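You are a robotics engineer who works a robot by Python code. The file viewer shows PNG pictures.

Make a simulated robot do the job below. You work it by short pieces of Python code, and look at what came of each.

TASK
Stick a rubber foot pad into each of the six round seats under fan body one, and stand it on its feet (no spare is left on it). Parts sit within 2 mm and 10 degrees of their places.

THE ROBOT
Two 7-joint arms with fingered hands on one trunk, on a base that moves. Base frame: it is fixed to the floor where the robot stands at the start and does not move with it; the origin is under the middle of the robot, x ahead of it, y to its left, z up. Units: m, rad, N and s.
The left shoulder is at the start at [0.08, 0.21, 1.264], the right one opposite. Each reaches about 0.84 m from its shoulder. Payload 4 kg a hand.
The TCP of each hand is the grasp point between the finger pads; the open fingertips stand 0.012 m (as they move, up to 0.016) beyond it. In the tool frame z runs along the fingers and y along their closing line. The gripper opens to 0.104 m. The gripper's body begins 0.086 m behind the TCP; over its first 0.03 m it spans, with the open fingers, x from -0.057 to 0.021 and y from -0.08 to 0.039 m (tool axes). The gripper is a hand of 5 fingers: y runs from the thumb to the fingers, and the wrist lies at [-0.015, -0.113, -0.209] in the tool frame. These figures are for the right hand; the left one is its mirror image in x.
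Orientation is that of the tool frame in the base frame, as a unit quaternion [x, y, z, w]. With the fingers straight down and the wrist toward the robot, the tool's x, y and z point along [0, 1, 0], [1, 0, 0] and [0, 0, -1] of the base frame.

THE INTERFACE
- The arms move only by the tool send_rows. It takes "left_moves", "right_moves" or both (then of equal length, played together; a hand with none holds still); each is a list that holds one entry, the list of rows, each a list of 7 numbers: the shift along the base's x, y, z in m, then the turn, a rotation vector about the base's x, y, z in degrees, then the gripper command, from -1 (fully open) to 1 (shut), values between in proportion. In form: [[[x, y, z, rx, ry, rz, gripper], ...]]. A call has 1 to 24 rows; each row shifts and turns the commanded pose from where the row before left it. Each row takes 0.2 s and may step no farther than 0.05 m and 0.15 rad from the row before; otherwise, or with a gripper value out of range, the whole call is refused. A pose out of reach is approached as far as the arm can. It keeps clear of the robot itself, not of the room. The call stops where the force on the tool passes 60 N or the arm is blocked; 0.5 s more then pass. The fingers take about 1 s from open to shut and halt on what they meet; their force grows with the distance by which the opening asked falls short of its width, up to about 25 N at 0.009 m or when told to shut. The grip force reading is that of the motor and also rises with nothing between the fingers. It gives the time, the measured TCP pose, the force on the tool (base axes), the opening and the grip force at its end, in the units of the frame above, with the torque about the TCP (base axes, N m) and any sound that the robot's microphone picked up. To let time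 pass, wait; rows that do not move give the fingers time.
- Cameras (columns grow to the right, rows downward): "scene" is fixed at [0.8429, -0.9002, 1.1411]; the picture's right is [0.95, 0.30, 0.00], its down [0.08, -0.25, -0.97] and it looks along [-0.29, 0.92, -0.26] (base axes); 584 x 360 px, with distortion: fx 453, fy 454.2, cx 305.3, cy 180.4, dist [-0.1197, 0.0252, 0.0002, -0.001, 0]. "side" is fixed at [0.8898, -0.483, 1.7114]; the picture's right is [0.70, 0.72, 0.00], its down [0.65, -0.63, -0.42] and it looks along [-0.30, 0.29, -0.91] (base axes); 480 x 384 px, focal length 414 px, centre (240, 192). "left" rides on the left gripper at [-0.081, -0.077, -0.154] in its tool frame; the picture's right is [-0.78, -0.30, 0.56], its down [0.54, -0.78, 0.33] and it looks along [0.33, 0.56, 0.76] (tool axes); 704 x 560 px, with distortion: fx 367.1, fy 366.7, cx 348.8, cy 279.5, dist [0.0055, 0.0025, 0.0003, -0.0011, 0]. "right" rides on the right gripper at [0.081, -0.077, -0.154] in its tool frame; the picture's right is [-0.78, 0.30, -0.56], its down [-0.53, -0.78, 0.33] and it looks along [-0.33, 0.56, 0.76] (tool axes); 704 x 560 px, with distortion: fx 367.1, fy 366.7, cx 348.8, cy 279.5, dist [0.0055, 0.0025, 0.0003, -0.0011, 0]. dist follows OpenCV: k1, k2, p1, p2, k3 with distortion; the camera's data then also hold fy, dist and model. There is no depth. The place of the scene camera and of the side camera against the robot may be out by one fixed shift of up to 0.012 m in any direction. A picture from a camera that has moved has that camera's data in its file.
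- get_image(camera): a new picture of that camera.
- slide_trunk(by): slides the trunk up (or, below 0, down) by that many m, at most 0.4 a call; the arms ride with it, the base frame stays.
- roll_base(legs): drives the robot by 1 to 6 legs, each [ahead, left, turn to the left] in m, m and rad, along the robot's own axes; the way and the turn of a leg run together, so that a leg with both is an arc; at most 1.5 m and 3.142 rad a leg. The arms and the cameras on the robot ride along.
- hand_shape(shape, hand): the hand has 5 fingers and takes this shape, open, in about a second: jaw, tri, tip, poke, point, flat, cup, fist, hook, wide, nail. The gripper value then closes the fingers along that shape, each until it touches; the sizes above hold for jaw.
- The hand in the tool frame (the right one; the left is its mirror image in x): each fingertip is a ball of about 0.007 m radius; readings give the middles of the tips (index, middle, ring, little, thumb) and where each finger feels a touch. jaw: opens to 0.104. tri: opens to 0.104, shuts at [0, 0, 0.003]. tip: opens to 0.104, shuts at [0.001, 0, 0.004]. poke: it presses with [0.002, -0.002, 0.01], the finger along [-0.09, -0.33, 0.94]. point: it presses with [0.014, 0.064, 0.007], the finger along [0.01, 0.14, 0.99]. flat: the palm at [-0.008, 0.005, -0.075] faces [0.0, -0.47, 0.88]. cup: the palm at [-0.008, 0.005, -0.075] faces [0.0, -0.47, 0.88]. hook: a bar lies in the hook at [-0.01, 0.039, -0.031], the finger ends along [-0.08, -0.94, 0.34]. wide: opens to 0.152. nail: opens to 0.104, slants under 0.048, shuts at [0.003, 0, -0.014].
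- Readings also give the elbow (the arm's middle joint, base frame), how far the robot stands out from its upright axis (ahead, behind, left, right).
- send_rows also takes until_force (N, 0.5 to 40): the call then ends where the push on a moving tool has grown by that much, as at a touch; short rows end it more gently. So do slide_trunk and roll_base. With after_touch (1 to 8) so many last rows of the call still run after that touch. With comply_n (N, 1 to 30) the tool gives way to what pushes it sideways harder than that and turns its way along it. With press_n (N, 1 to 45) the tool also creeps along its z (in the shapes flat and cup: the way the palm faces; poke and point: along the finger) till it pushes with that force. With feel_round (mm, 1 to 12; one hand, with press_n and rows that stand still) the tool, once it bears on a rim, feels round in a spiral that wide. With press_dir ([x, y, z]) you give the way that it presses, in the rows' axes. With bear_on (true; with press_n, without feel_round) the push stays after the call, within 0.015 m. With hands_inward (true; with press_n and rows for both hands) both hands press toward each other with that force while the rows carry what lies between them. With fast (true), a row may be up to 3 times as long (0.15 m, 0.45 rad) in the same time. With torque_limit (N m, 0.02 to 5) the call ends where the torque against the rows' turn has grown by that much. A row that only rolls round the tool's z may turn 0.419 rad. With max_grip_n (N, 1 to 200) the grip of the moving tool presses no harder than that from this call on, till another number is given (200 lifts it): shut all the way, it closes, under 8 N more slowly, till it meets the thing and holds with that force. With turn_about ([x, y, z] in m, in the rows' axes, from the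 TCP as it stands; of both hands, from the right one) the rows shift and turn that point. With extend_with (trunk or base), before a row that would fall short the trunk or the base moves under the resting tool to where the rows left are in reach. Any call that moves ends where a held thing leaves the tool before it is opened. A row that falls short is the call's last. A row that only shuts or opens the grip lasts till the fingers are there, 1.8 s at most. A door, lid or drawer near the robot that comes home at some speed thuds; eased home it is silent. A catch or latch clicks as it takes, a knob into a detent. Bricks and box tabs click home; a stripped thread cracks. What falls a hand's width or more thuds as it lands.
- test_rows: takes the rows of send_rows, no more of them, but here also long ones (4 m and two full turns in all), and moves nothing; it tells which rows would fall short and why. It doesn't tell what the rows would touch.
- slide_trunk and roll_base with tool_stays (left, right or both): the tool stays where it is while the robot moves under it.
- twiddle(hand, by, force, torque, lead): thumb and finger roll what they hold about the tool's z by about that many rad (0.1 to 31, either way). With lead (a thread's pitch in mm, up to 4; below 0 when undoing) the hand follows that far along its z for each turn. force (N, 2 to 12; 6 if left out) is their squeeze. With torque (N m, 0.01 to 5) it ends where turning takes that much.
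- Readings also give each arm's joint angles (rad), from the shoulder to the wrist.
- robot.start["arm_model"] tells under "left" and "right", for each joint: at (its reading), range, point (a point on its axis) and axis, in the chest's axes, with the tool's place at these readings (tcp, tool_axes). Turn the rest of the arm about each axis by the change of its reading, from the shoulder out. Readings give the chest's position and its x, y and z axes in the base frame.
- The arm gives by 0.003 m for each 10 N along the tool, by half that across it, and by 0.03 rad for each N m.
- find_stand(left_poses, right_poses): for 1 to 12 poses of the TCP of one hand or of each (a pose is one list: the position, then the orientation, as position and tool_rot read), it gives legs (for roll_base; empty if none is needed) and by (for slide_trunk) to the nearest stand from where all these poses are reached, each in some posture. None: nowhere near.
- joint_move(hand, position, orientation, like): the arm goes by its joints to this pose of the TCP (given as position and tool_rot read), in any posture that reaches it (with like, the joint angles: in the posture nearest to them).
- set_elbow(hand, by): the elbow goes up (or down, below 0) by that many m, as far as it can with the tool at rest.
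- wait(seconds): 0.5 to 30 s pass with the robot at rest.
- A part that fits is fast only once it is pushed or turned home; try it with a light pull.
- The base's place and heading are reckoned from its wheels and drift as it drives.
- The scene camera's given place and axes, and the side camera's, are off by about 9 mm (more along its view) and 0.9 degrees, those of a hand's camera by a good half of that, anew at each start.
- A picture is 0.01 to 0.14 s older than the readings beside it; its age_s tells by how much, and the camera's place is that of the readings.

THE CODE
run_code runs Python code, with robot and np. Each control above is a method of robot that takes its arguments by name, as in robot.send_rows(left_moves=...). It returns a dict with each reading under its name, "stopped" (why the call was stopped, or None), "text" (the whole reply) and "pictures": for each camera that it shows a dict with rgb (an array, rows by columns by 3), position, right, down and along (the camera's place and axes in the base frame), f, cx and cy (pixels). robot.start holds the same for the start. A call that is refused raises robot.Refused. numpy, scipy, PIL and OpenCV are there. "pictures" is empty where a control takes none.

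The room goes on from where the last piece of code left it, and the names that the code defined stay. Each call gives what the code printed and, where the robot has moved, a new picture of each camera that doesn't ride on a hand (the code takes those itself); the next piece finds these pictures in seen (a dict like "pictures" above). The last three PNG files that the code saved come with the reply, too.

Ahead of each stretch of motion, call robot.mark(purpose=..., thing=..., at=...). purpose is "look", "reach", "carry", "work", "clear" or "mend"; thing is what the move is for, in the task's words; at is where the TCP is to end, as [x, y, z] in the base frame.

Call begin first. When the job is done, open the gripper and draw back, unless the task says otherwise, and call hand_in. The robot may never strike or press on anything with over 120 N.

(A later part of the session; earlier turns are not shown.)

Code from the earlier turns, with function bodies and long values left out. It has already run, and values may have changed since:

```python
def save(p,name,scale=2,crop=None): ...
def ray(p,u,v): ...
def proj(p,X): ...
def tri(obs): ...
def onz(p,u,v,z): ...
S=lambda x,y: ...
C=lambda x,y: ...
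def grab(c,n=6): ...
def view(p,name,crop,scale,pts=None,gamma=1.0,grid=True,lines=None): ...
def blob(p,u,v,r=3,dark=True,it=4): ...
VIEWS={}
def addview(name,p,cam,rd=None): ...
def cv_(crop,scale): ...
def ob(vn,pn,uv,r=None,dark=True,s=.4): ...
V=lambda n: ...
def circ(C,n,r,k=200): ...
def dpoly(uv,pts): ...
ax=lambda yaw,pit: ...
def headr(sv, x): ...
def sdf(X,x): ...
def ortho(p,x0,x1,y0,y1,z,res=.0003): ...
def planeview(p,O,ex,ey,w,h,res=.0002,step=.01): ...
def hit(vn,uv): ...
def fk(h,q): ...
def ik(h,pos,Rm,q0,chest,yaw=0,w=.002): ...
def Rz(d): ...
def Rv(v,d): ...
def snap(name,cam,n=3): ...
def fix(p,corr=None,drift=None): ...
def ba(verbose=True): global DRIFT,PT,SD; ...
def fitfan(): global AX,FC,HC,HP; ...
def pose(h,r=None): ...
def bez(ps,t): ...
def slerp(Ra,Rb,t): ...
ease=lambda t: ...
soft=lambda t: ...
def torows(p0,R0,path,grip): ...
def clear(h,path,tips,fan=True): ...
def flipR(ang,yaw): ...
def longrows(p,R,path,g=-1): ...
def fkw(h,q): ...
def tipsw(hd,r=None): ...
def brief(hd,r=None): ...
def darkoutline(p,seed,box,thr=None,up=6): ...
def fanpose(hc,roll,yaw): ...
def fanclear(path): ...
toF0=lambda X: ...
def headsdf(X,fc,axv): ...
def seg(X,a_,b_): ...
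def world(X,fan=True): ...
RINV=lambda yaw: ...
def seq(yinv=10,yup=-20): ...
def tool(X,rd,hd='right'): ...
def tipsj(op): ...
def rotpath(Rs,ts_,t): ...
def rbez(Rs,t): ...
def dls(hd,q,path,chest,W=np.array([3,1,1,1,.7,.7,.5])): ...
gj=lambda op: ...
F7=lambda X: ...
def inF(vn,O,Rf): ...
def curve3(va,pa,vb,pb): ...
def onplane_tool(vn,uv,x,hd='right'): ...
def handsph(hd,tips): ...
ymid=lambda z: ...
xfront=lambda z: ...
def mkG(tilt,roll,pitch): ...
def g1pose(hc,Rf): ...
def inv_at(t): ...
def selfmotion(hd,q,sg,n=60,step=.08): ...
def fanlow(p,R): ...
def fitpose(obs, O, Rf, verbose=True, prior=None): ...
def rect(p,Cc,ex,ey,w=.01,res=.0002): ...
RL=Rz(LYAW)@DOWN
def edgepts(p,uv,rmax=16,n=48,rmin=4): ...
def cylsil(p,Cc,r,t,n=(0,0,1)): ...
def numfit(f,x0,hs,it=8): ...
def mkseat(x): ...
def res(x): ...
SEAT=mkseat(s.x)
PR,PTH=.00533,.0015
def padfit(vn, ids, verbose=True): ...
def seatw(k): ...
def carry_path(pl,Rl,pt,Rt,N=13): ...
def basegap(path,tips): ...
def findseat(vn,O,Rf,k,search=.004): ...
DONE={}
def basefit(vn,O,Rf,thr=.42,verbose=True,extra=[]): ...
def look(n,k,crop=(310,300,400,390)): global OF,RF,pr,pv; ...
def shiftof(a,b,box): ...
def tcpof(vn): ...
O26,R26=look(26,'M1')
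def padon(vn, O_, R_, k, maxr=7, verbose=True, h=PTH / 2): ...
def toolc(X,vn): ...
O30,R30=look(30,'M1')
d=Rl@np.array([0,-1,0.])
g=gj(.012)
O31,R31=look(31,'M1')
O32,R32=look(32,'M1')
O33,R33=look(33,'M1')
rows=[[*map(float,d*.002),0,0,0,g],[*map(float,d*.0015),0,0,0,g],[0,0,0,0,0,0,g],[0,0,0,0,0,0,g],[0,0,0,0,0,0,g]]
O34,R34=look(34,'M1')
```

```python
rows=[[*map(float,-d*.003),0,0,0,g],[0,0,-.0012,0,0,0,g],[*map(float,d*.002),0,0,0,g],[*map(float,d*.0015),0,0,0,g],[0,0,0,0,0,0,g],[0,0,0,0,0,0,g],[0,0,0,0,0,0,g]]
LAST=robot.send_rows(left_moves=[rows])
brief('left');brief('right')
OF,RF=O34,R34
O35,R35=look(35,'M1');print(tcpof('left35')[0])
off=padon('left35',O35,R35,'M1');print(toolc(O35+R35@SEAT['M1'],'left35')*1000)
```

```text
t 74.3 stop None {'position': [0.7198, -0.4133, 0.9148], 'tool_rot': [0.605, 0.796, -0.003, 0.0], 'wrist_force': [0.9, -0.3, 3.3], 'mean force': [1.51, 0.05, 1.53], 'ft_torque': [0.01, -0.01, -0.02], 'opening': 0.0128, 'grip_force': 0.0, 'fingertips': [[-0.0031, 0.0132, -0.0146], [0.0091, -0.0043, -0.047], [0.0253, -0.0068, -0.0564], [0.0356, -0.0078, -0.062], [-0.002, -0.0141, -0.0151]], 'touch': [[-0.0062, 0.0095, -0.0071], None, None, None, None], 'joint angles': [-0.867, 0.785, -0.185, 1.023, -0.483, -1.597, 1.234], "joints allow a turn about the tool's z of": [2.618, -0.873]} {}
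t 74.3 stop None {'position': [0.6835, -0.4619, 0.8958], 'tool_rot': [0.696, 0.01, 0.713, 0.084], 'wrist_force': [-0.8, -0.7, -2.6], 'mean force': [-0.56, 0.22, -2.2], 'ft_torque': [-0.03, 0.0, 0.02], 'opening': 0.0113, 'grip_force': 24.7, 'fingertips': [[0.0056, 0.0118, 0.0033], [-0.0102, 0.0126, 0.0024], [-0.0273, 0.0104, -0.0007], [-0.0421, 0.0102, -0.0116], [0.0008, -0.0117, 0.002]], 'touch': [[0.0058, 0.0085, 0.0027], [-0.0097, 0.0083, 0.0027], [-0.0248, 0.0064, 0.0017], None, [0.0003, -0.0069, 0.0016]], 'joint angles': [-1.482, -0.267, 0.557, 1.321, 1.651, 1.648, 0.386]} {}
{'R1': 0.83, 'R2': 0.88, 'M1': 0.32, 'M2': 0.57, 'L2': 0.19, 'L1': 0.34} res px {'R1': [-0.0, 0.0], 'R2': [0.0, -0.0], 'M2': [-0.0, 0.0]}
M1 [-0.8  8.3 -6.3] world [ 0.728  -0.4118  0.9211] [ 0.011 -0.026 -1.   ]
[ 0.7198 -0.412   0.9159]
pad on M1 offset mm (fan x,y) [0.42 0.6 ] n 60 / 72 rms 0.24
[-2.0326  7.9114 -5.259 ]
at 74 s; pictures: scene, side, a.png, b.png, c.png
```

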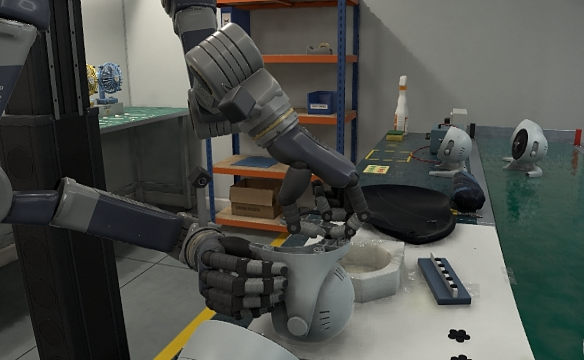

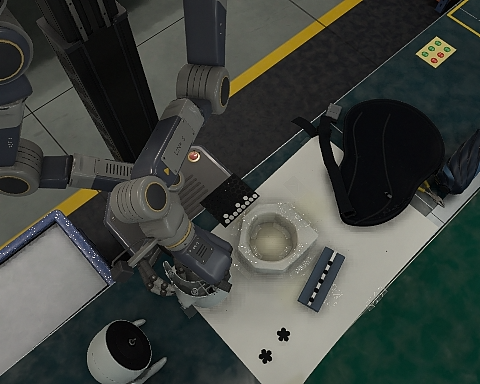

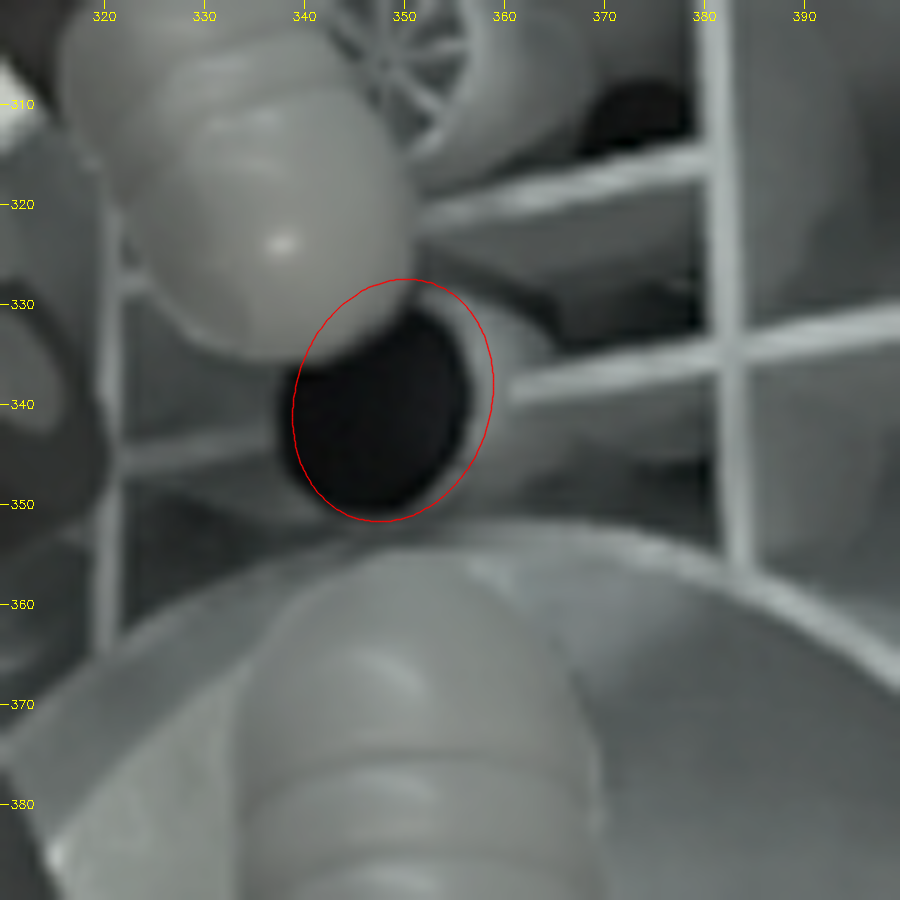

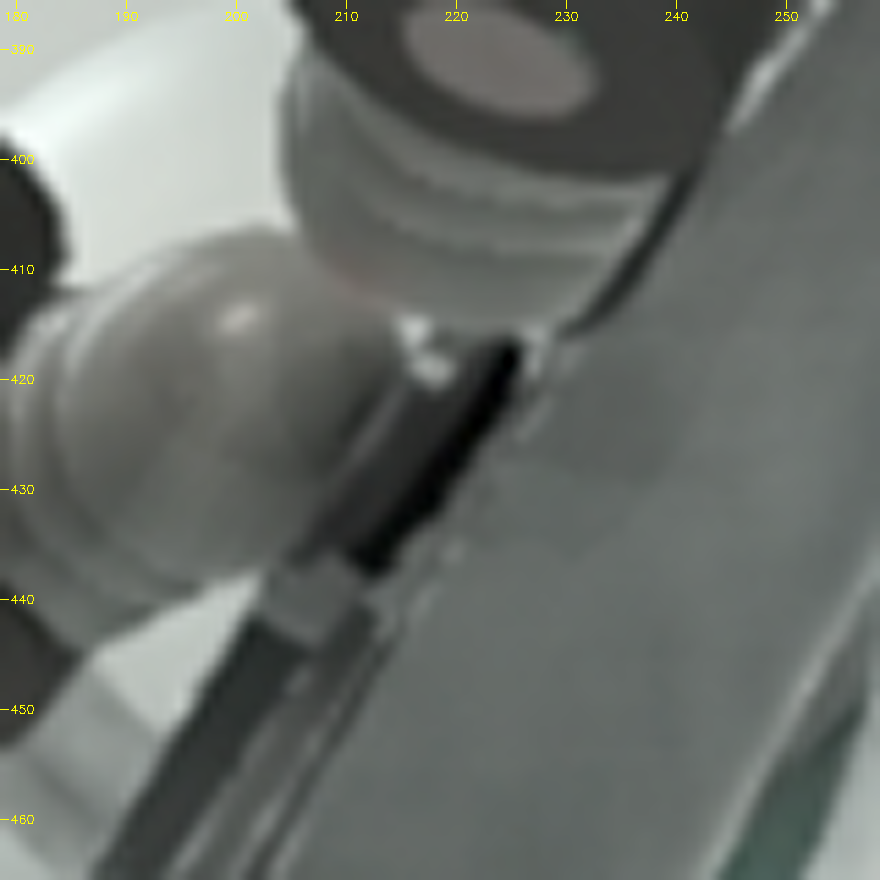

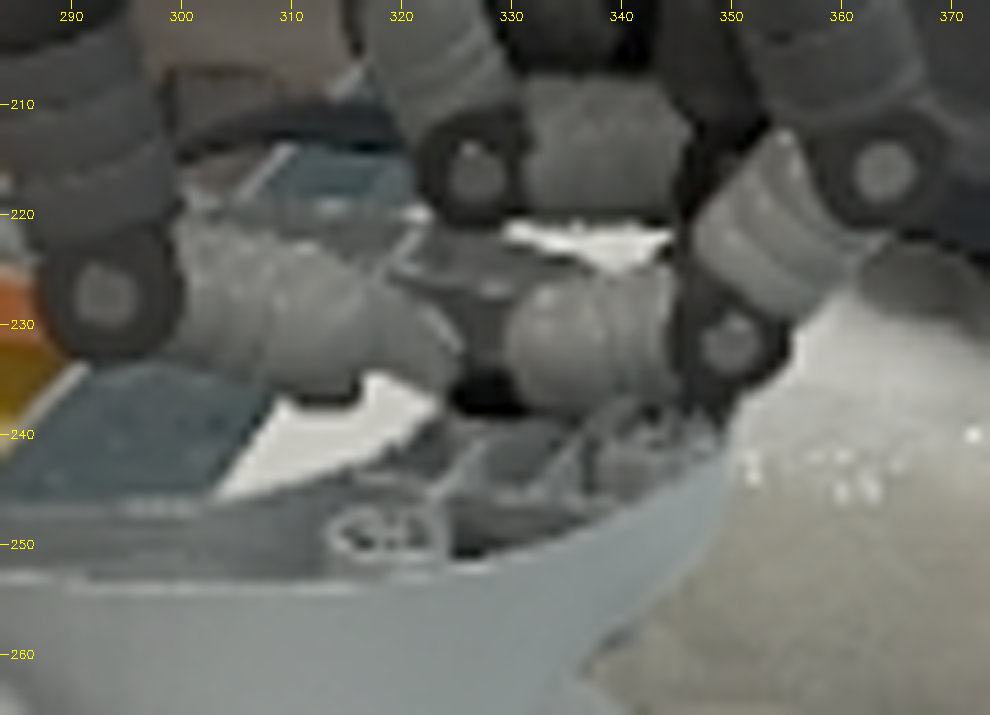

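```python
OF,RF=O35,R35
DONE['M1']=np.array([.0004,.0005,0])
PINCH=np.array([-.003,-.0003,-.011])
def to_pad(i,pre=[],N=12,run=True):
    global LAST
    pl,Rl=pose('left')
    for r_ in pre: pl=pl+np.array(r_[:3])
    pt=PT['p%d'%i]-RL@PINCH+[0,0,.014]
    path=[(bez([pl,pl+[0,0,.03],pl+[.02,.05,.05],pt+[-.005,-.01,.15],pt],soft(t)),slerp(Rl,RL,ease(min(1,t*1.15)))) for t in np.arange(1,N+1)/N]
    g0=pre[-1][6] if pre else gj(.012)
    rows=list(pre)+torows(pl,Rl,path,[g0,g0]+[gj(.016)]*(N-2))
    if not run:
        print(robot.test_rows(left_moves=[rows])['text']);print(np.array([q for q,_ in path]).round(3));return
    robot.mark(purpose='reach',thing='rubber foot pad',at=[float(v) for v in pt])
    LAST=robot.send_rows(left_moves=[rows+[[0,0,0,0,0,0,gj(.016)]]]);brief('left')
def see_pad(i,n):
    vn='left%s'%n;snap(vn,'left',5)
    ids=[j for j in range(i,6)][:3]
    return vn
to_pad(1,run=False)
```

```text
every row is in reach
left fingertips at the last pose, as now bent (base frame): [[0.874, -0.182, 0.822], [0.854, -0.175, 0.855], [0.847, -0.161, 0.864], [0.843, -0.15, 0.87], [0.847, -0.189, 0.823]]
[[ 0.72  -0.412  0.921]
 [ 0.722 -0.409  0.928]
 [ 0.727 -0.399  0.936]
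 [ 0.736 -0.382  0.943]
 [ 0.75  -0.357  0.947]
 [ 0.77  -0.325  0.946]
 [ 0.792 -0.289  0.938]
 [ 0.815 -0.253  0.923]
 [ 0.835 -0.223  0.899]
 [ 0.849 -0.2    0.87 ]
 [ 0.857 -0.188  0.838]
 [ 0.86  -0.184  0.809]]
at 74 s; pictures: scene, side
```

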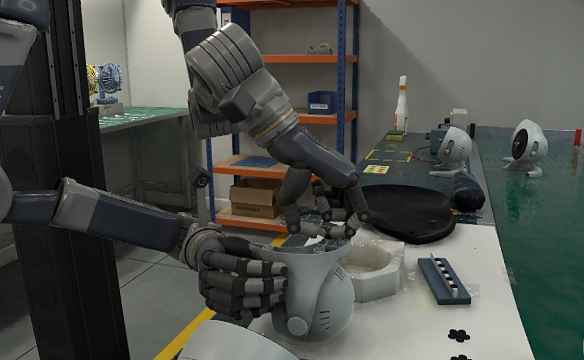

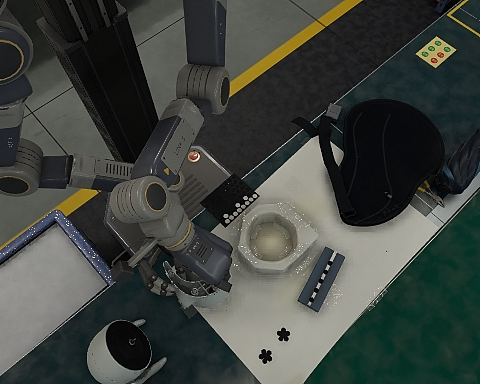

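```python
def soft2(t): return .35*soft(t)+.65*ease(t)
def to_pad(i,pre=[],N=12,run=True):
    global LAST
    pl,Rl=pose('left')
    for r_ in pre: pl=pl+np.array(r_[:3])
    pt=PT['p%d'%i]-RL@PINCH+[0,0,.014]
    path=[(bez([pl,pl+[0,0,.04],pl+[.02,.05,.05],pt+[-.005,-.01,.15],pt],soft2(t)),slerp(Rl,RL,ease(min(1,t*1.15)))) for t in np.arange(1,N+1)/N]
    g0=pre[-1][6] if pre else gj(.012)
    rows=list(pre)+torows(pl,Rl,path,[g0,g0]+[gj(.016)]*(N-2))
    if not run:
        print(robot.test_rows(left_moves=[rows])['text']);print(np.array([q for q,_ in path]).round(3));return
    robot.mark(purpose='reach',thing='rubber foot pad',at=[float(v) for v in pt])
    LAST=robot.send_rows(left_moves=[rows]);brief('left')
to_pad(1,pre=[[.001,0,.003,0,0,0,gj(.012)]],N=13)
snap('left36','left',5);pv=V('left36')
print(tcpof('left36')[0])
view(pv,'a.png',(280,260,560,420),4,gamma=.8,pts=[PT['p%d'%i] for i in range(1,6)])
x=padfit('left36',[2,3])
print(toolc(PT['p1']+x,'left36')*1000)
```

```text
t 77.6 stop None {'position': [0.86, -0.1811, 0.8083], 'tool_rot': [0.605, 0.796, 0.0, 0.0], 'wrist_force': [0.3, 0.3, 0.5], 'ft_torque': [-0.01, -0.01, -0.03], 'opening': 0.0159, 'grip_force': 0.0, 'fingertips': [[-0.0027, 0.016, -0.0132], [0.0091, -0.0043, -0.047], [0.0253, -0.0068, -0.0564], [0.0356, -0.0078, -0.062], [-0.0023, -0.0161, -0.0148]], 'joint angles': [-0.344, 0.571, -0.068, 0.993, -0.408, -1.077, 0.798], "joints allow a turn about the tool's z of": [1.745, -0.873]} {}
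[ 0.8602 -0.1808  0.8098]
world shift seen by hand [2.2045 1.0957 0.3984] rms 0.1
[-5.2215  0.9896  3.1364]
at 78 s; pictures: scene, side, a.png
```

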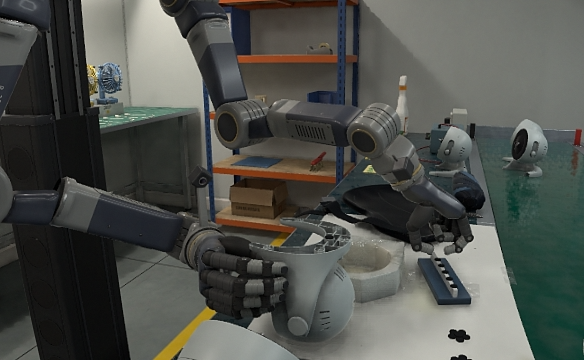

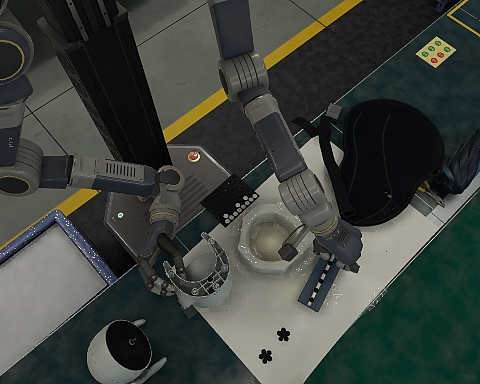

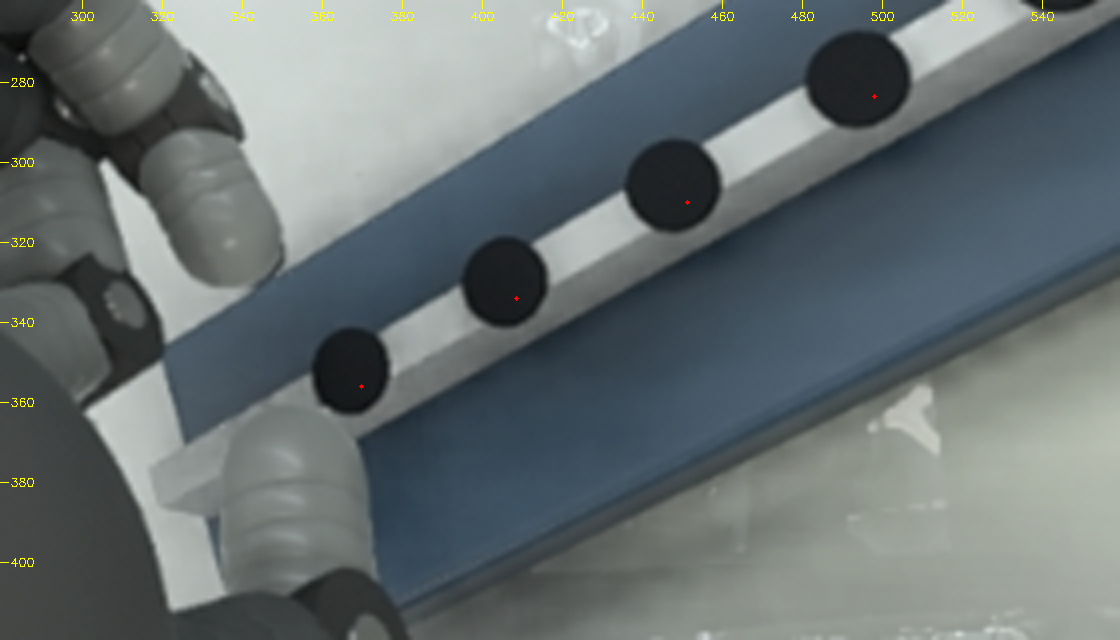

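```python
for vn in ('left16','left17','left18','left19'):
    x=padfit(vn,[1,2,3,4],False);print(vn,(toolc(PT['p0']+x,vn)*1000).round(1),VIEWS[vn]['rd']['left_opening'],VIEWS[vn]['rd'].get('left_touch'))
x=padfit('left36',[1,2,3,4]);print(toolc(PT['p1']+x,'left36')*1000)
```

```text
left16 [-2.7  2.9 -6.1] 0.0 None
left17 [ -3.2   0.9 -10.1] 0.0161 None
left18 [-2.6 -0.1 -9. ] 0.0054 [[-0.0025, 0.0034, -0.0101], None, None, None, [-0.0025, -0.0074, -0.01]]
left19 [-3.   0.5 12.3] 0.0048 [[-0.0014, 0.0029, -0.0092], None, None, None, [-0.003, -0.0076, -0.0086]]
world shift seen by hand [2.2188 1.12   0.3481] rms 0.13
[-5.2019  1.0099  3.1867]
at 78 s; pictures: none, as the robot has not moved
```

```python
PINCH=np.array([-.003,.0003,-.0105])
def pick(i,vn,n):
    global LAST
    ids=list(range(i,6))[:4]
    if len(ids)>=2: x=padfit(vn,ids)
    else: x=padfit1(vn,i)
    e=toolc(PT['p%d'%i]+x,vn)-PINCH;d=RL@e
    pl,Rl=pose('left');robot.mark(purpose='reach',thing='rubber foot pad',at=[float(v) for v in pl+d])
    g=gj(.016)
    rows=[[float(d[0]*.7),float(d[1]*.7),float(d[2]*.45),0,0,0,g],[float(d[0]*.3),float(d[1]*.3),float(d[2]*.38),0,0,0,g],[0,0,float(d[2]*.17),0,0,0,g]]
    LAST=robot.send_rows(left_moves=[rows])
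    v2='left%s'%n;snap(v2,'left',5)
    if len(ids)>=3:
        x=padfit(v2,ids[1:]);e=toolc(PT['p%d'%i]+x,v2)
    else: e=None
    print('pad in tool',None if e is None else (e*1000).round(1));return e
e=pick(1,'left36',37)
view(V('left37'),'a.png',(300,290,420,390),8,gamma=.8)
if np.all(np.abs(e-PINCH)<[.0013,.002,.0013]):
    LAST=robot.send_rows(left_moves=[[[0,0,0,0,0,0,1]]],max_grip_n=3);brief('left')
    snap('left38','left',5);view(V('left38'),'b.png',(300,290,420,390),8,gamma=.8)
```

```text
world shift seen by hand [2.2188 1.12   0.3481] rms 0.13
world shift seen by hand [ 1.621   0.7183 -1.3699] rms 0.13
pad in tool [ -1.4   1.4 -10.4]
at 79 s; pictures: scene, side, a.png
```

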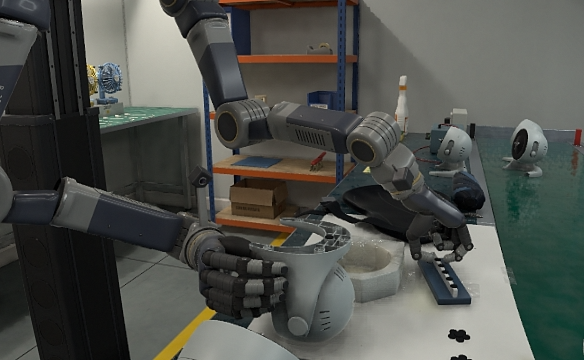

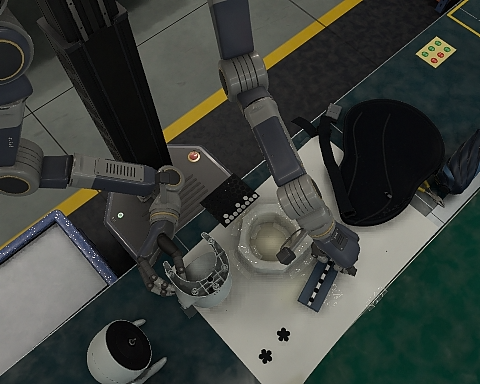

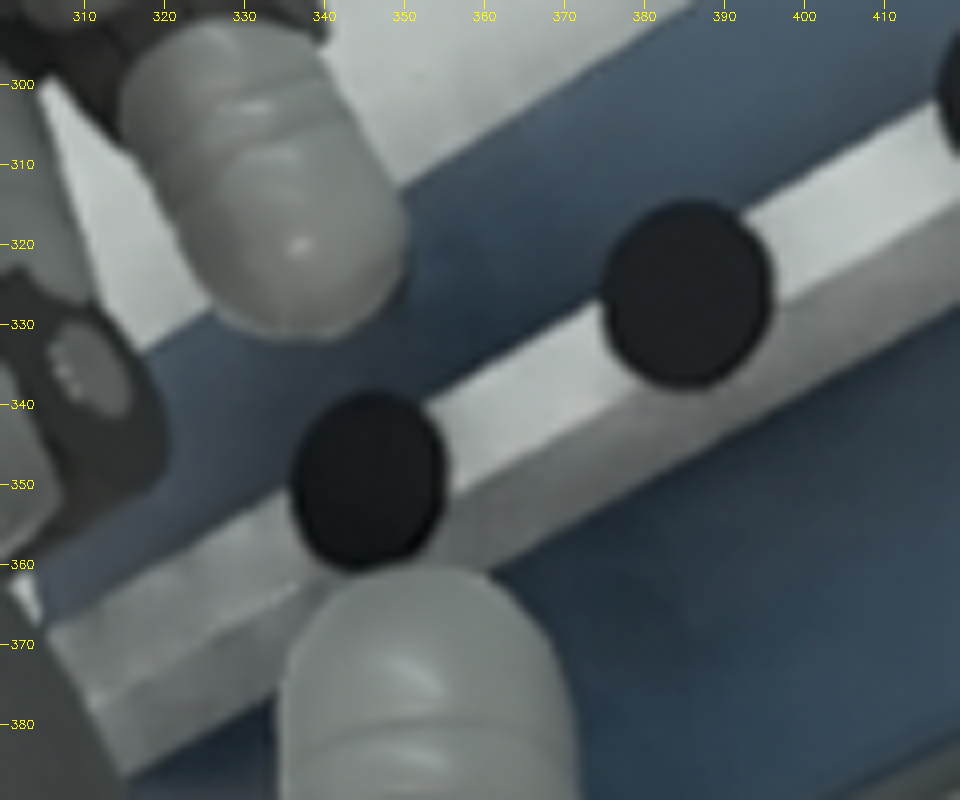

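```python
d=RL@((e-PINCH)*[.9,.9,0])
LAST=robot.send_rows(left_moves=[[[*map(float,d),0,0,0,gj(.016)],[0,0,0,0,0,0,1]]],max_grip_n=3);brief('left')
snap('left38','left',5);view(V('left38'),'b.png',(300,290,420,390),8,gamma=.8)
x=padfit('left38',[2,3,4]);print(toolc(PT['p1']+x,'left38')*1000)
```

```text
t 80.1 stop None {'position': [0.8615, -0.1849, 0.7947], 'tool_rot': [0.605, 0.796, 0.0, 0.0], 'wrist_force': [-0.8, -0.3, 0.9], 'ft_torque': [0.02, 0.0, -0.02], 'opening': 0.006, 'grip_force': 2.8, 'fingertips': [[-0.0041, 0.0089, -0.0146], [0.0087, -0.0033, -0.0512], [0.0245, -0.0077, -0.0591], [0.0358, -0.0083, -0.0652], [-0.0031, -0.0126, -0.0154]], 'touch': [[-0.0025, 0.0045, -0.0116], None, None, None, [-0.002, -0.0066, -0.0125]], 'joint angles': [-0.347, 0.579, -0.07, 0.934, -0.421, -1.031, 0.827], "joints allow a turn about the tool's z of": [1.745, -0.873]} {}
world shift seen by hand [ 1.5457  2.3325 -0.9225] rms 0.11
[ -2.5641   0.1923 -10.8628]
at 80 s; pictures: scene, side, b.png
```

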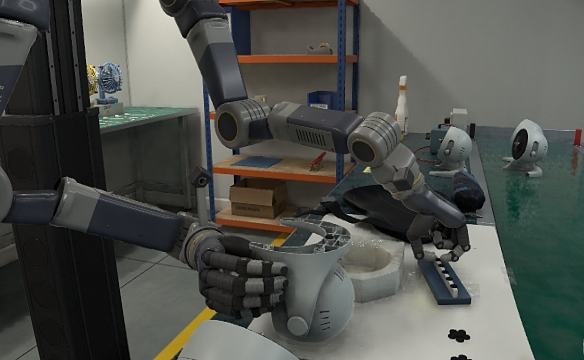

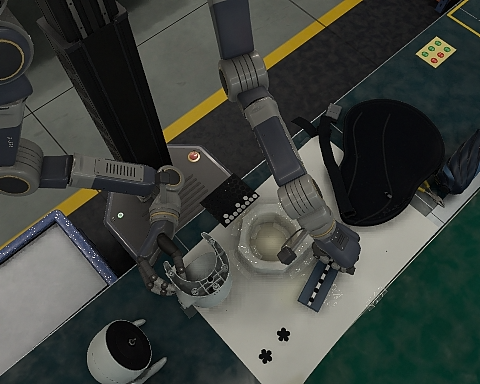

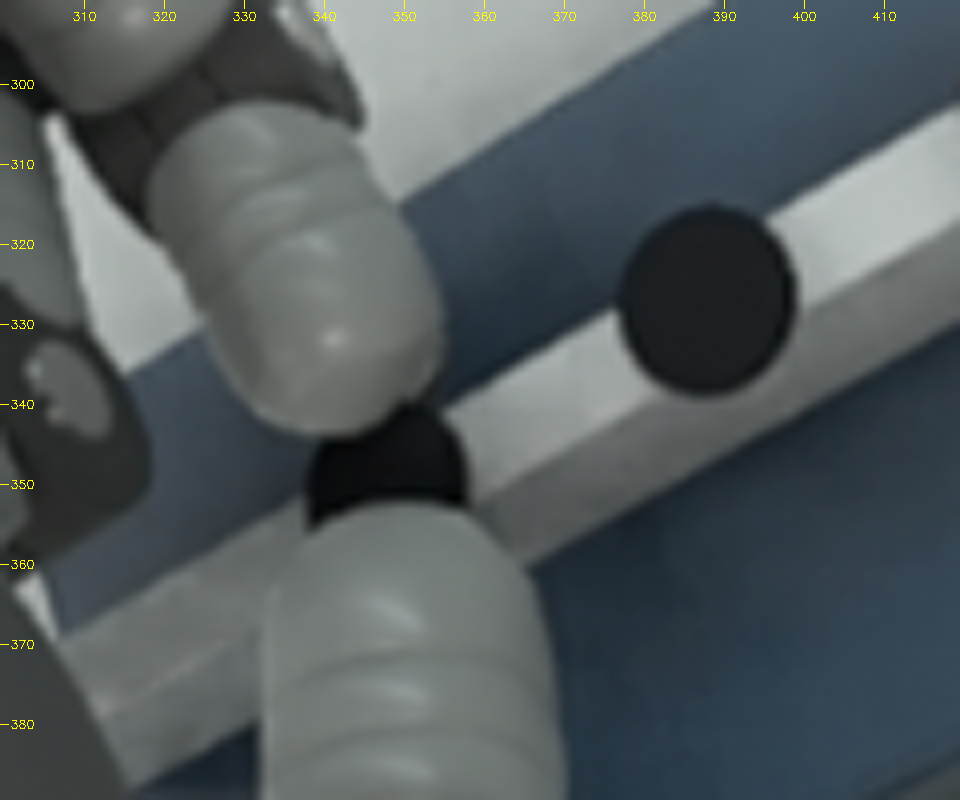

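```python
HOV=np.array([-.0027,-.0002,.002])
def to_seat(k,Rt=None,N=13,run=True):
    global LAST
    Rt=RL if Rt is None else Rt
    pl,Rl=pose('left')
    pre=[[0,0,z,0,0,0,1] for z in (.002,.005,.01)]
    pl=pl+[0,0,.017]
    pt=seatw(k)-Rt@HOV
    path=[(bez([pl,pl+[-.005,-.01,.14],pt+[.02,.05,.05],pt+[0,0,.03],pt],soft2(t)),slerp(Rl,Rt,ease(min(1,t*1.15)))) for t in np.arange(1,N+1)/N]
    rows=pre+torows(pl,Rl,path,1)+[[0,0,0,0,0,0,1]]
    if not run:
        print(robot.test_rows(left_moves=[rows])['text']);print(np.array([q for q,_ in path]).round(3));return
    robot.mark(purpose='carry',thing='rubber foot pad',at=[float(v) for v in pt])
    LAST=robot.send_rows(left_moves=[rows]);brief('left')
to_seat('M2',run=False)
to_seat('M2')
O39,R39=look(39,'M2');print(toolc(O39+R39@SEAT['M2'],'left39')*1000)
```

```text
every row is in reach
left fingertips at the last pose, as now bent (base frame): [[0.755, -0.41, 0.937], [0.74, -0.401, 0.975], [0.732, -0.387, 0.982], [0.728, -0.376, 0.988], [0.734, -0.415, 0.938]]
[[ 0.861 -0.187  0.826]
 [ 0.857 -0.193  0.852]
 [ 0.849 -0.209  0.881]
 [ 0.835 -0.234  0.909]
 [ 0.817 -0.268  0.931]
 [ 0.797 -0.305  0.946]
 [ 0.779 -0.341  0.952]
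 [ 0.764 -0.37   0.952]
 [ 0.754 -0.391  0.947]
 [ 0.748 -0.403  0.94 ]
 [ 0.746 -0.409  0.932]
 [ 0.745 -0.41   0.927]
 [ 0.745 -0.411  0.923]]
t 83.7 stop None {'position': [0.7443, -0.4103, 0.923], 'tool_rot': [0.605, 0.796, 0.0, 0.0], 'wrist_force': [-0.6, 0.0, -0.5], 'ft_torque': [0.0, -0.01, 0.02], 'opening': 0.005, 'grip_force': 2.4, 'fingertips': [[-0.0036, 0.0083, -0.0138], [0.0087, -0.0042, -0.0525], [0.024, -0.0064, -0.0599], [0.0364, -0.0067, -0.0656], [-0.0031, -0.0126, -0.0154]], 'touch': [[-0.0026, 0.0037, -0.0099], None, None, None, [-0.0028, -0.0077, -0.0076]], 'joint angles': [-0.838, 0.834, -0.171, 0.967, -0.482, -1.567, 1.196], "joints allow a turn about the tool's z of": [2.443, -0.698]} {}
{'R1': 0.63, 'R2': 0.88, 'M2': 0.58, 'L2': 0.16, 'L1': 0.79} res px {'R1': [0.1, 0.1], 'R2': [-0.1, -0.2], 'M2': [-0.0, 0.4], 'L1': [-0.1, -0.2]}
M2 [-3.1  2.   2.9] world [ 0.747  -0.4127  0.9201] [-0.008 -0.022 -1.   ]
[-4.5345  0.7846  3.8833]
at 84 s; pictures: scene, side, a.png, b.png, c.png
```

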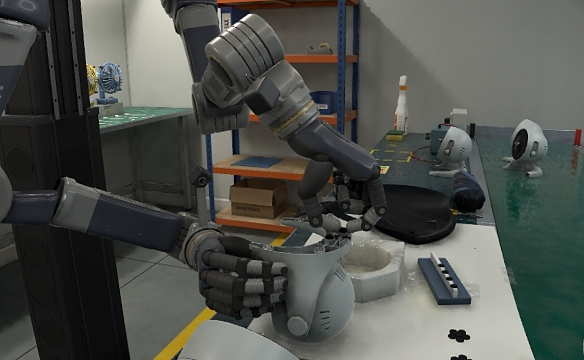

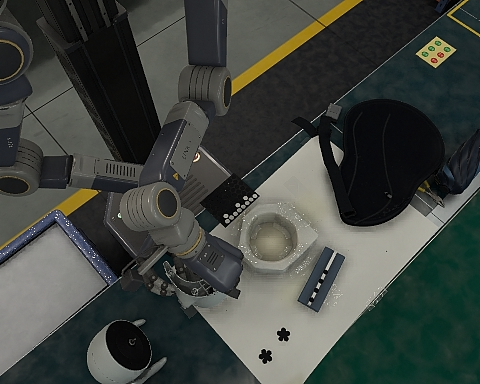

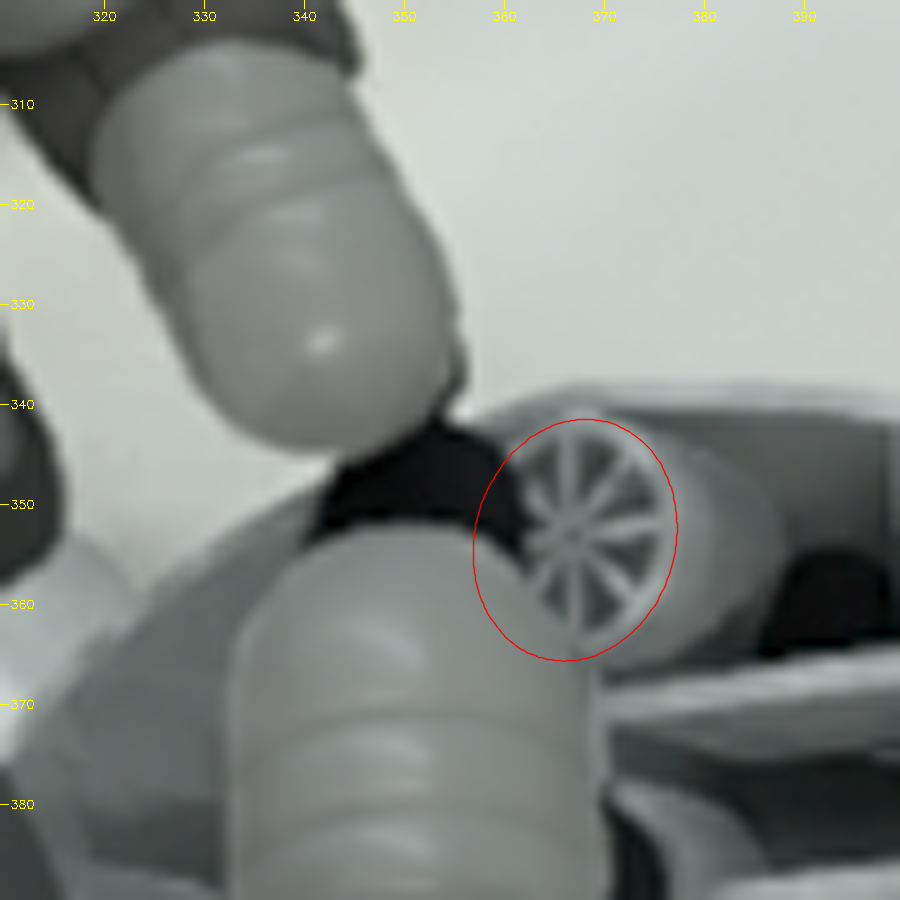

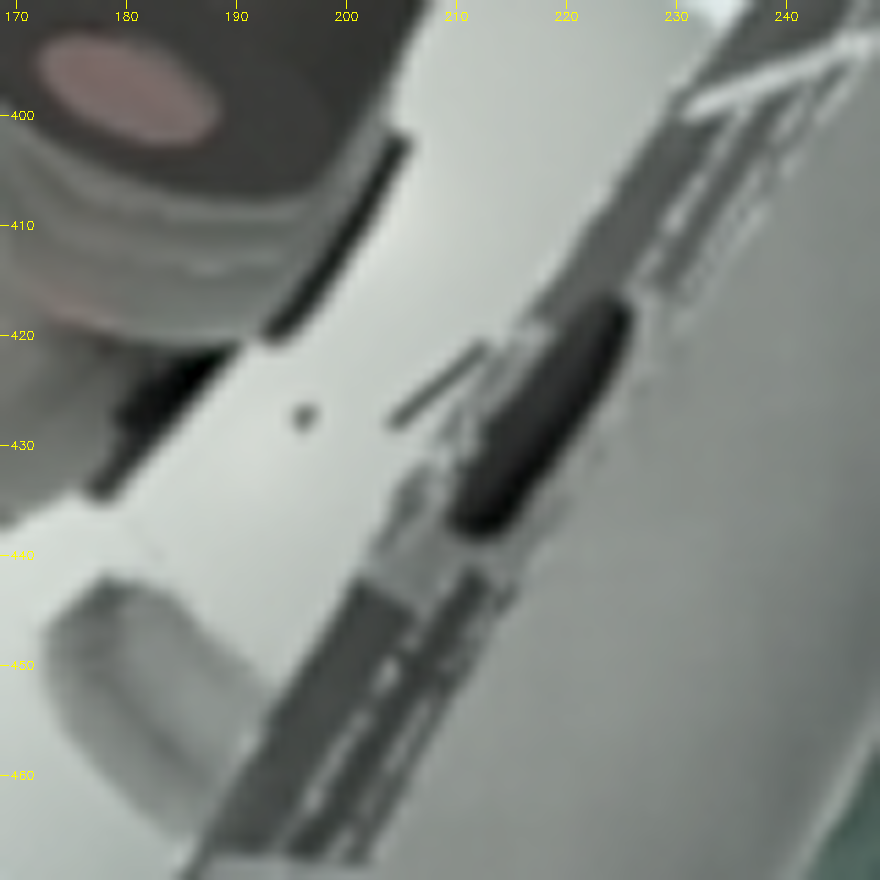

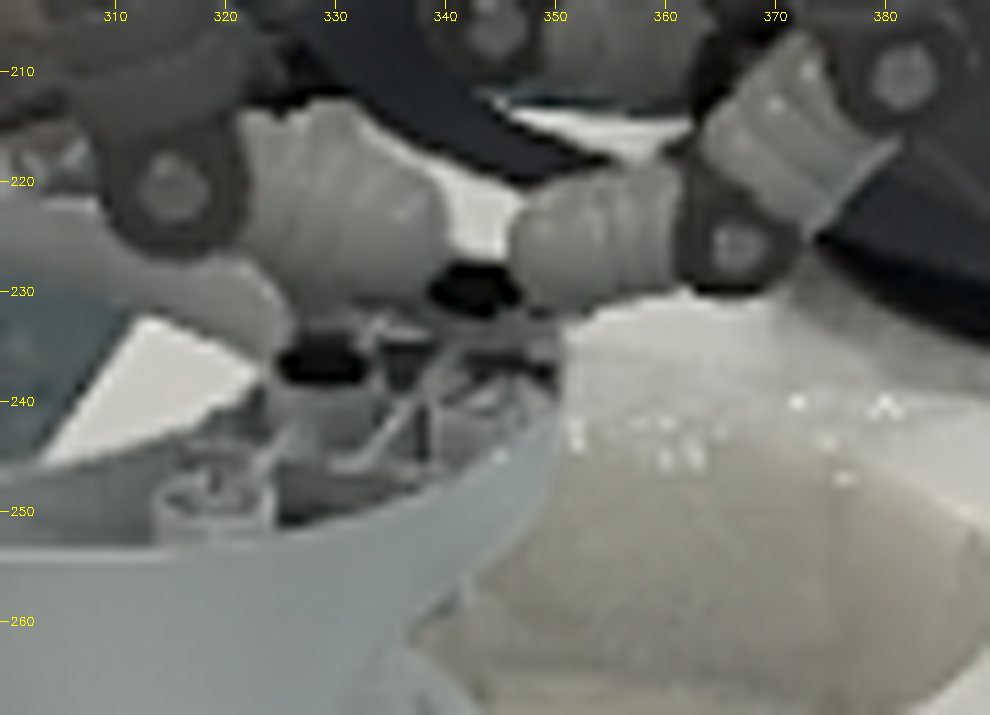

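```python
def heldpad(vn,z=-.0083,verbose=True):
    p=V(vn);pc,Rc=tcpof(vn);n=-Rc[:,2]
    E=edgepts(VIEWS[vn],(351.5,348.5),15,n=90,rmin=2)[:,:2]
    E=E[(E[:,1]<353)&(np.abs(E[:,0]-351)>3)|(E[:,1]<345)]
    best=None
    for dx in np.arange(-.0055,0,.0003):
        for dy in np.arange(-.003,.003,.0003):
            r_=dpoly(cylsil(p,pc+Rc@[dx,dy,z],PR,PTH,n),E);sc=np.exp(-(r_/.5)**2).sum()
            if best is None or sc>best[0]:best=(sc,dx,dy,r_)
    Ein=E[np.abs(best[3])<.8]
    x,r_=numfit(lambda x:dpoly(cylsil(p,pc+Rc@np.r_[x,z],PR,PTH,n),Ein),best[1:3],[1e-4]*2)
    if verbose:print('held pad',(x*1000).round(2),len(Ein),'/',len(E),r_.std().round(2),'px',proj(p,pc+Rc@np.r_[x,z])[0].round(1))
    return x
h21=heldpad('left21');h26=heldpad('left26');h39=heldpad('left39')
print(toolc(O26+R26@SEAT['M1'],'left26')*1000,toolc(O26+R26@(SEAT['M1']+DONE['M1']),'left26')*1000)
```

```text
held pad [-2.85 -0.37] 38 / 64 0.26 px [351.5 352.5]
held pad [-3.3  -1.58] 39 / 58 0.35 px [353.  354.3]
held pad [-2.74 -0.22] 35 / 67 0.26 px [351.2 352.3]
[-2.4562 -1.0219 -6.5715] [-1.841  -1.1993 -6.57  ]
at 84 s; pictures: none, as the robot has not moved
```

```python
OF,RF=O39,R39
LAND=np.array([.0006,-.0005])
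def err(k,vn,O_,R_,h):
    e=toolc(O_+R_@SEAT[k],vn)-np.r_[h+LAND,-.0066];print('to go (tool) mm',(e*1000).round(2));return e
def lower(k,e,gap=.0015):
    global LAST
    pl,Rl=pose('left');d=Rl@(e-[0,0,gap]);robot.mark(purpose='carry',thing='rubber foot pad',at=[float(v) for v in pl+Rl@e])
    rows=[[float(d[0]*.75),float(d[1]*.75),float(d[2]*.5),0,0,0,1],[float(d[0]*.25),float(d[1]*.25),float(d[2]*.35),0,0,0,1],[0,0,float(d[2]*.15),0,0,0,1],[0,0,0,0,0,0,1]]
    LAST=robot.send_rows(left_moves=[rows]);brief('left')
e=err('M2','left39',O39,R39,h39)
lower('M2',e)
O40,R40=look(40,'M2');h=heldpad('left40');e=err('M2','left40',O40,R40,h)
```

```text
to go (tool) mm [-2.4   1.5  10.48]
t 84.9 stop None {'position': [0.7477, -0.4106, 0.9151], 'tool_rot': [0.605, 0.796, 0.0, 0.0], 'wrist_force': [0.1, 0.2, 0.6], 'ft_torque': [-0.04, -0.02, -0.02], 'opening': 0.005, 'grip_force': 3.0, 'fingertips': [[-0.0036, 0.0083, -0.0138], [0.0087, -0.0042, -0.0525], [0.024, -0.0064, -0.0599], [0.0364, -0.0067, -0.0656], [-0.0031, -0.0126, -0.0154]], 'touch': [[-0.0029, 0.0028, -0.0088], None, None, None, [-0.0027, -0.0078, -0.0078]], 'joint angles': [-0.84, 0.836, -0.171, 0.932, -0.482, -1.538, 1.21], "joints allow a turn about the tool's z of": [2.443, -0.698]} {}
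{'R1': 0.4, 'R2': 0.89, 'M2': 0.12, 'L2': 0.14, 'L1': 0.83} res px {'R2': [0.0, -0.0], 'L1': [-0.0, 0.0]}
M2 [-2.3 -1.  -4.9] world [ 0.7474 -0.4131  0.92  ] [-0.006 -0.024 -1.   ]
held pad [-2.83 -0.03] 37 / 67 0.27 px [351.3 351.9]
to go (tool) mm [ 0.79 -1.07  1.16]
at 85 s; pictures: scene, side, a.png, b.png, c.png
```

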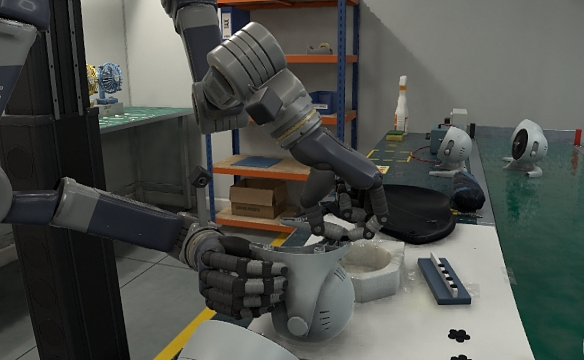

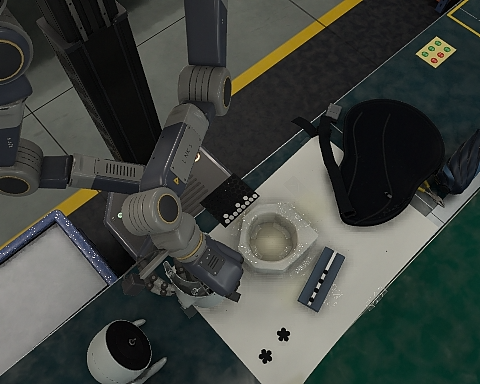

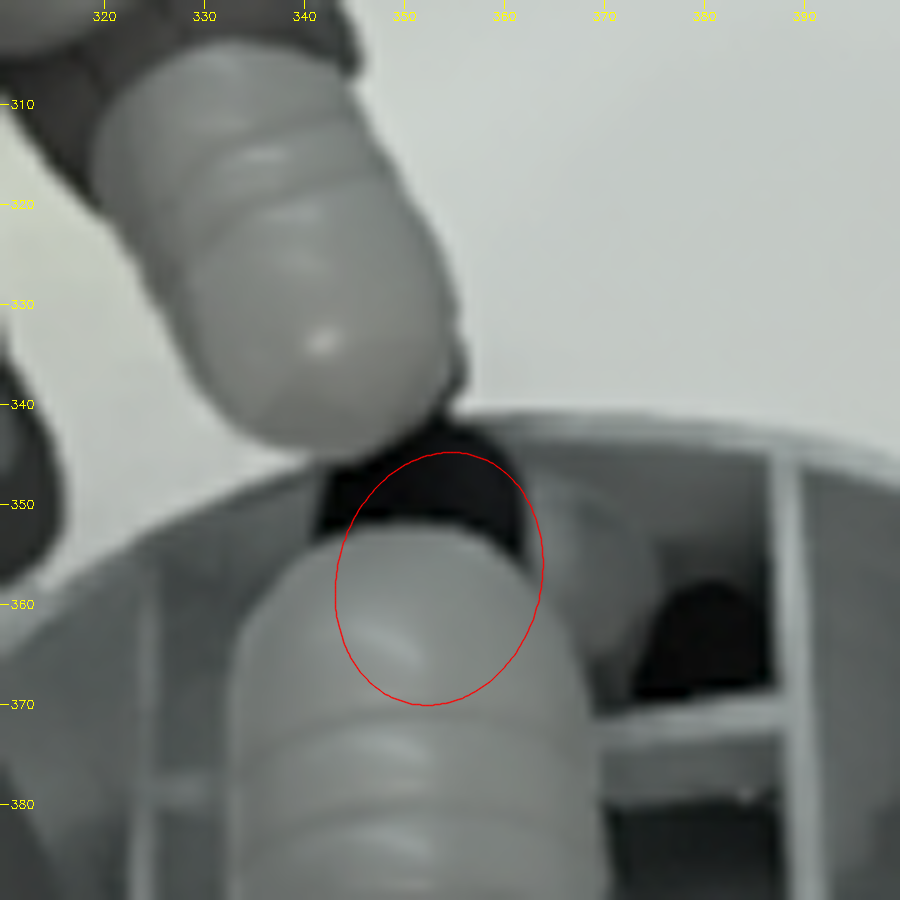

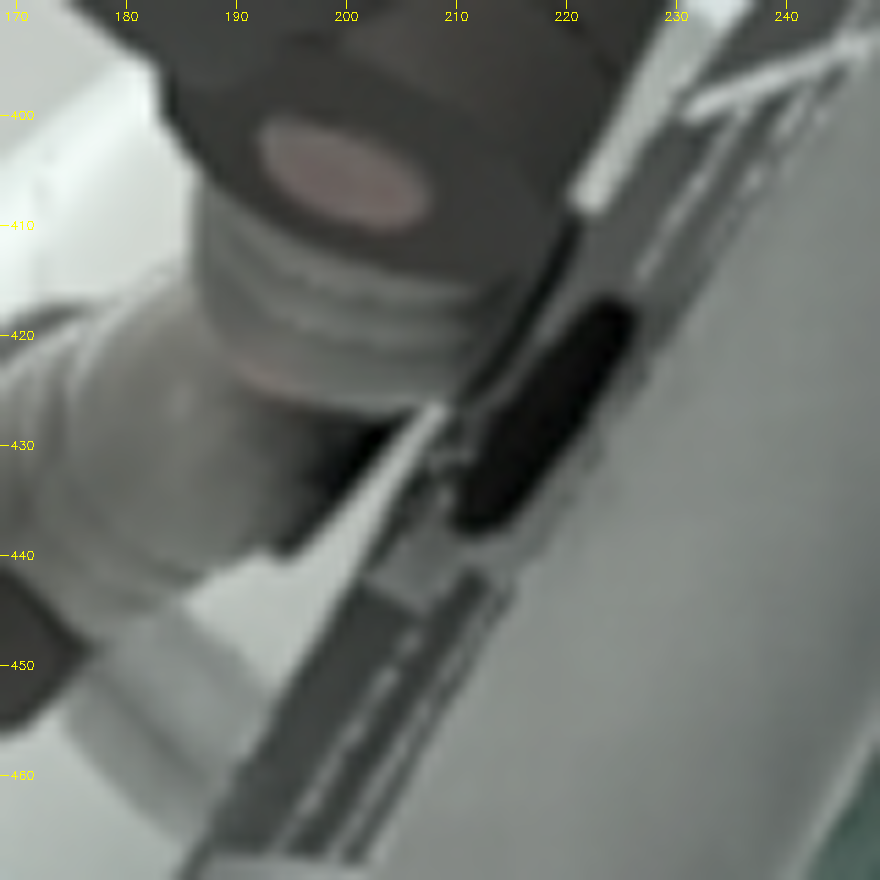

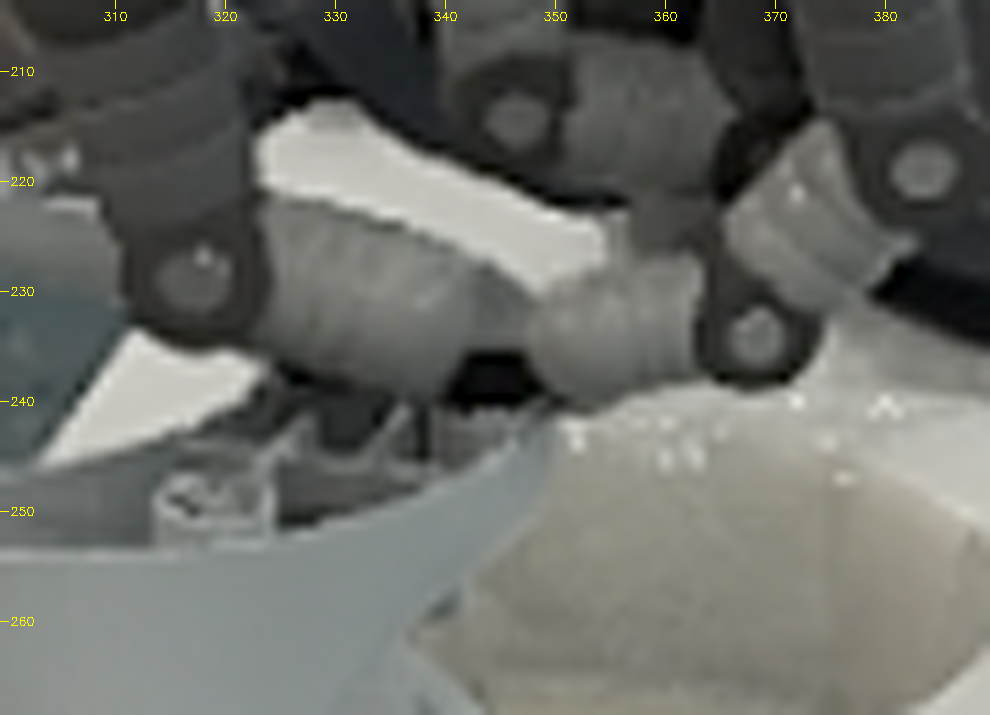

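```python
def touch(e,extra=.001,f=.8):
    global LAST
    pl,Rl=pose('left');d=Rl@np.array([e[0]*f,e[1]*f,0])
    rows=[[*map(float,d),0,0,0,1],[0,0,-float(e[2]+extra),0,0,0,1],[0,0,0,0,0,0,1],[0,0,0,0,0,0,1]]
    LAST=robot.send_rows(left_moves=[rows]);brief('left')
touch(e)
O41,R41=look(41,'M2');h=heldpad('left41');e=err('M2','left41',O41,R41,h)
```

```text
t 86.0 stop None {'position': [0.7453, -0.4117, 0.9128], 'tool_rot': [0.605, 0.796, 0.0, 0.0], 'wrist_force': [0.6, -0.3, 1.7], 'mean force': [0.24, -0.04, 1.7], 'ft_torque': [0.0, 0.0, 0.03], 'opening': 0.005, 'grip_force': 2.9, 'fingertips': [[-0.0037, 0.0083, -0.0131], [0.0087, -0.0042, -0.0525], [0.024, -0.0064, -0.0599], [0.0364, -0.0067, -0.0656], [-0.0031, -0.0126, -0.0154]], 'touch': [[-0.0027, 0.0028, -0.009], None, None, None, [-0.0012, -0.0094, -0.0084]], 'joint angles': [-0.838, 0.831, -0.171, 0.935, -0.482, -1.538, 1.211], "joints allow a turn about the tool's z of": [2.443, -0.698]} {}
{'R1': 0.4, 'R2': 0.88, 'M2': 0.18, 'L2': 0.12, 'L1': 0.82} res px {'R2': [-0.0, 0.0], 'L1': [0.0, -0.0]}
M2 [-1.4  1.3 -7.4] world [ 0.7469 -0.4127  0.9202] [-0.009 -0.019 -1.   ]
held pad [-3.08 -1.05] 40 / 66 0.34 px [352.3 353.5]
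to go (tool) mm [0.06 0.8  0.49]
at 86 s; pictures: scene, side, a.png, b.png, c.png
```

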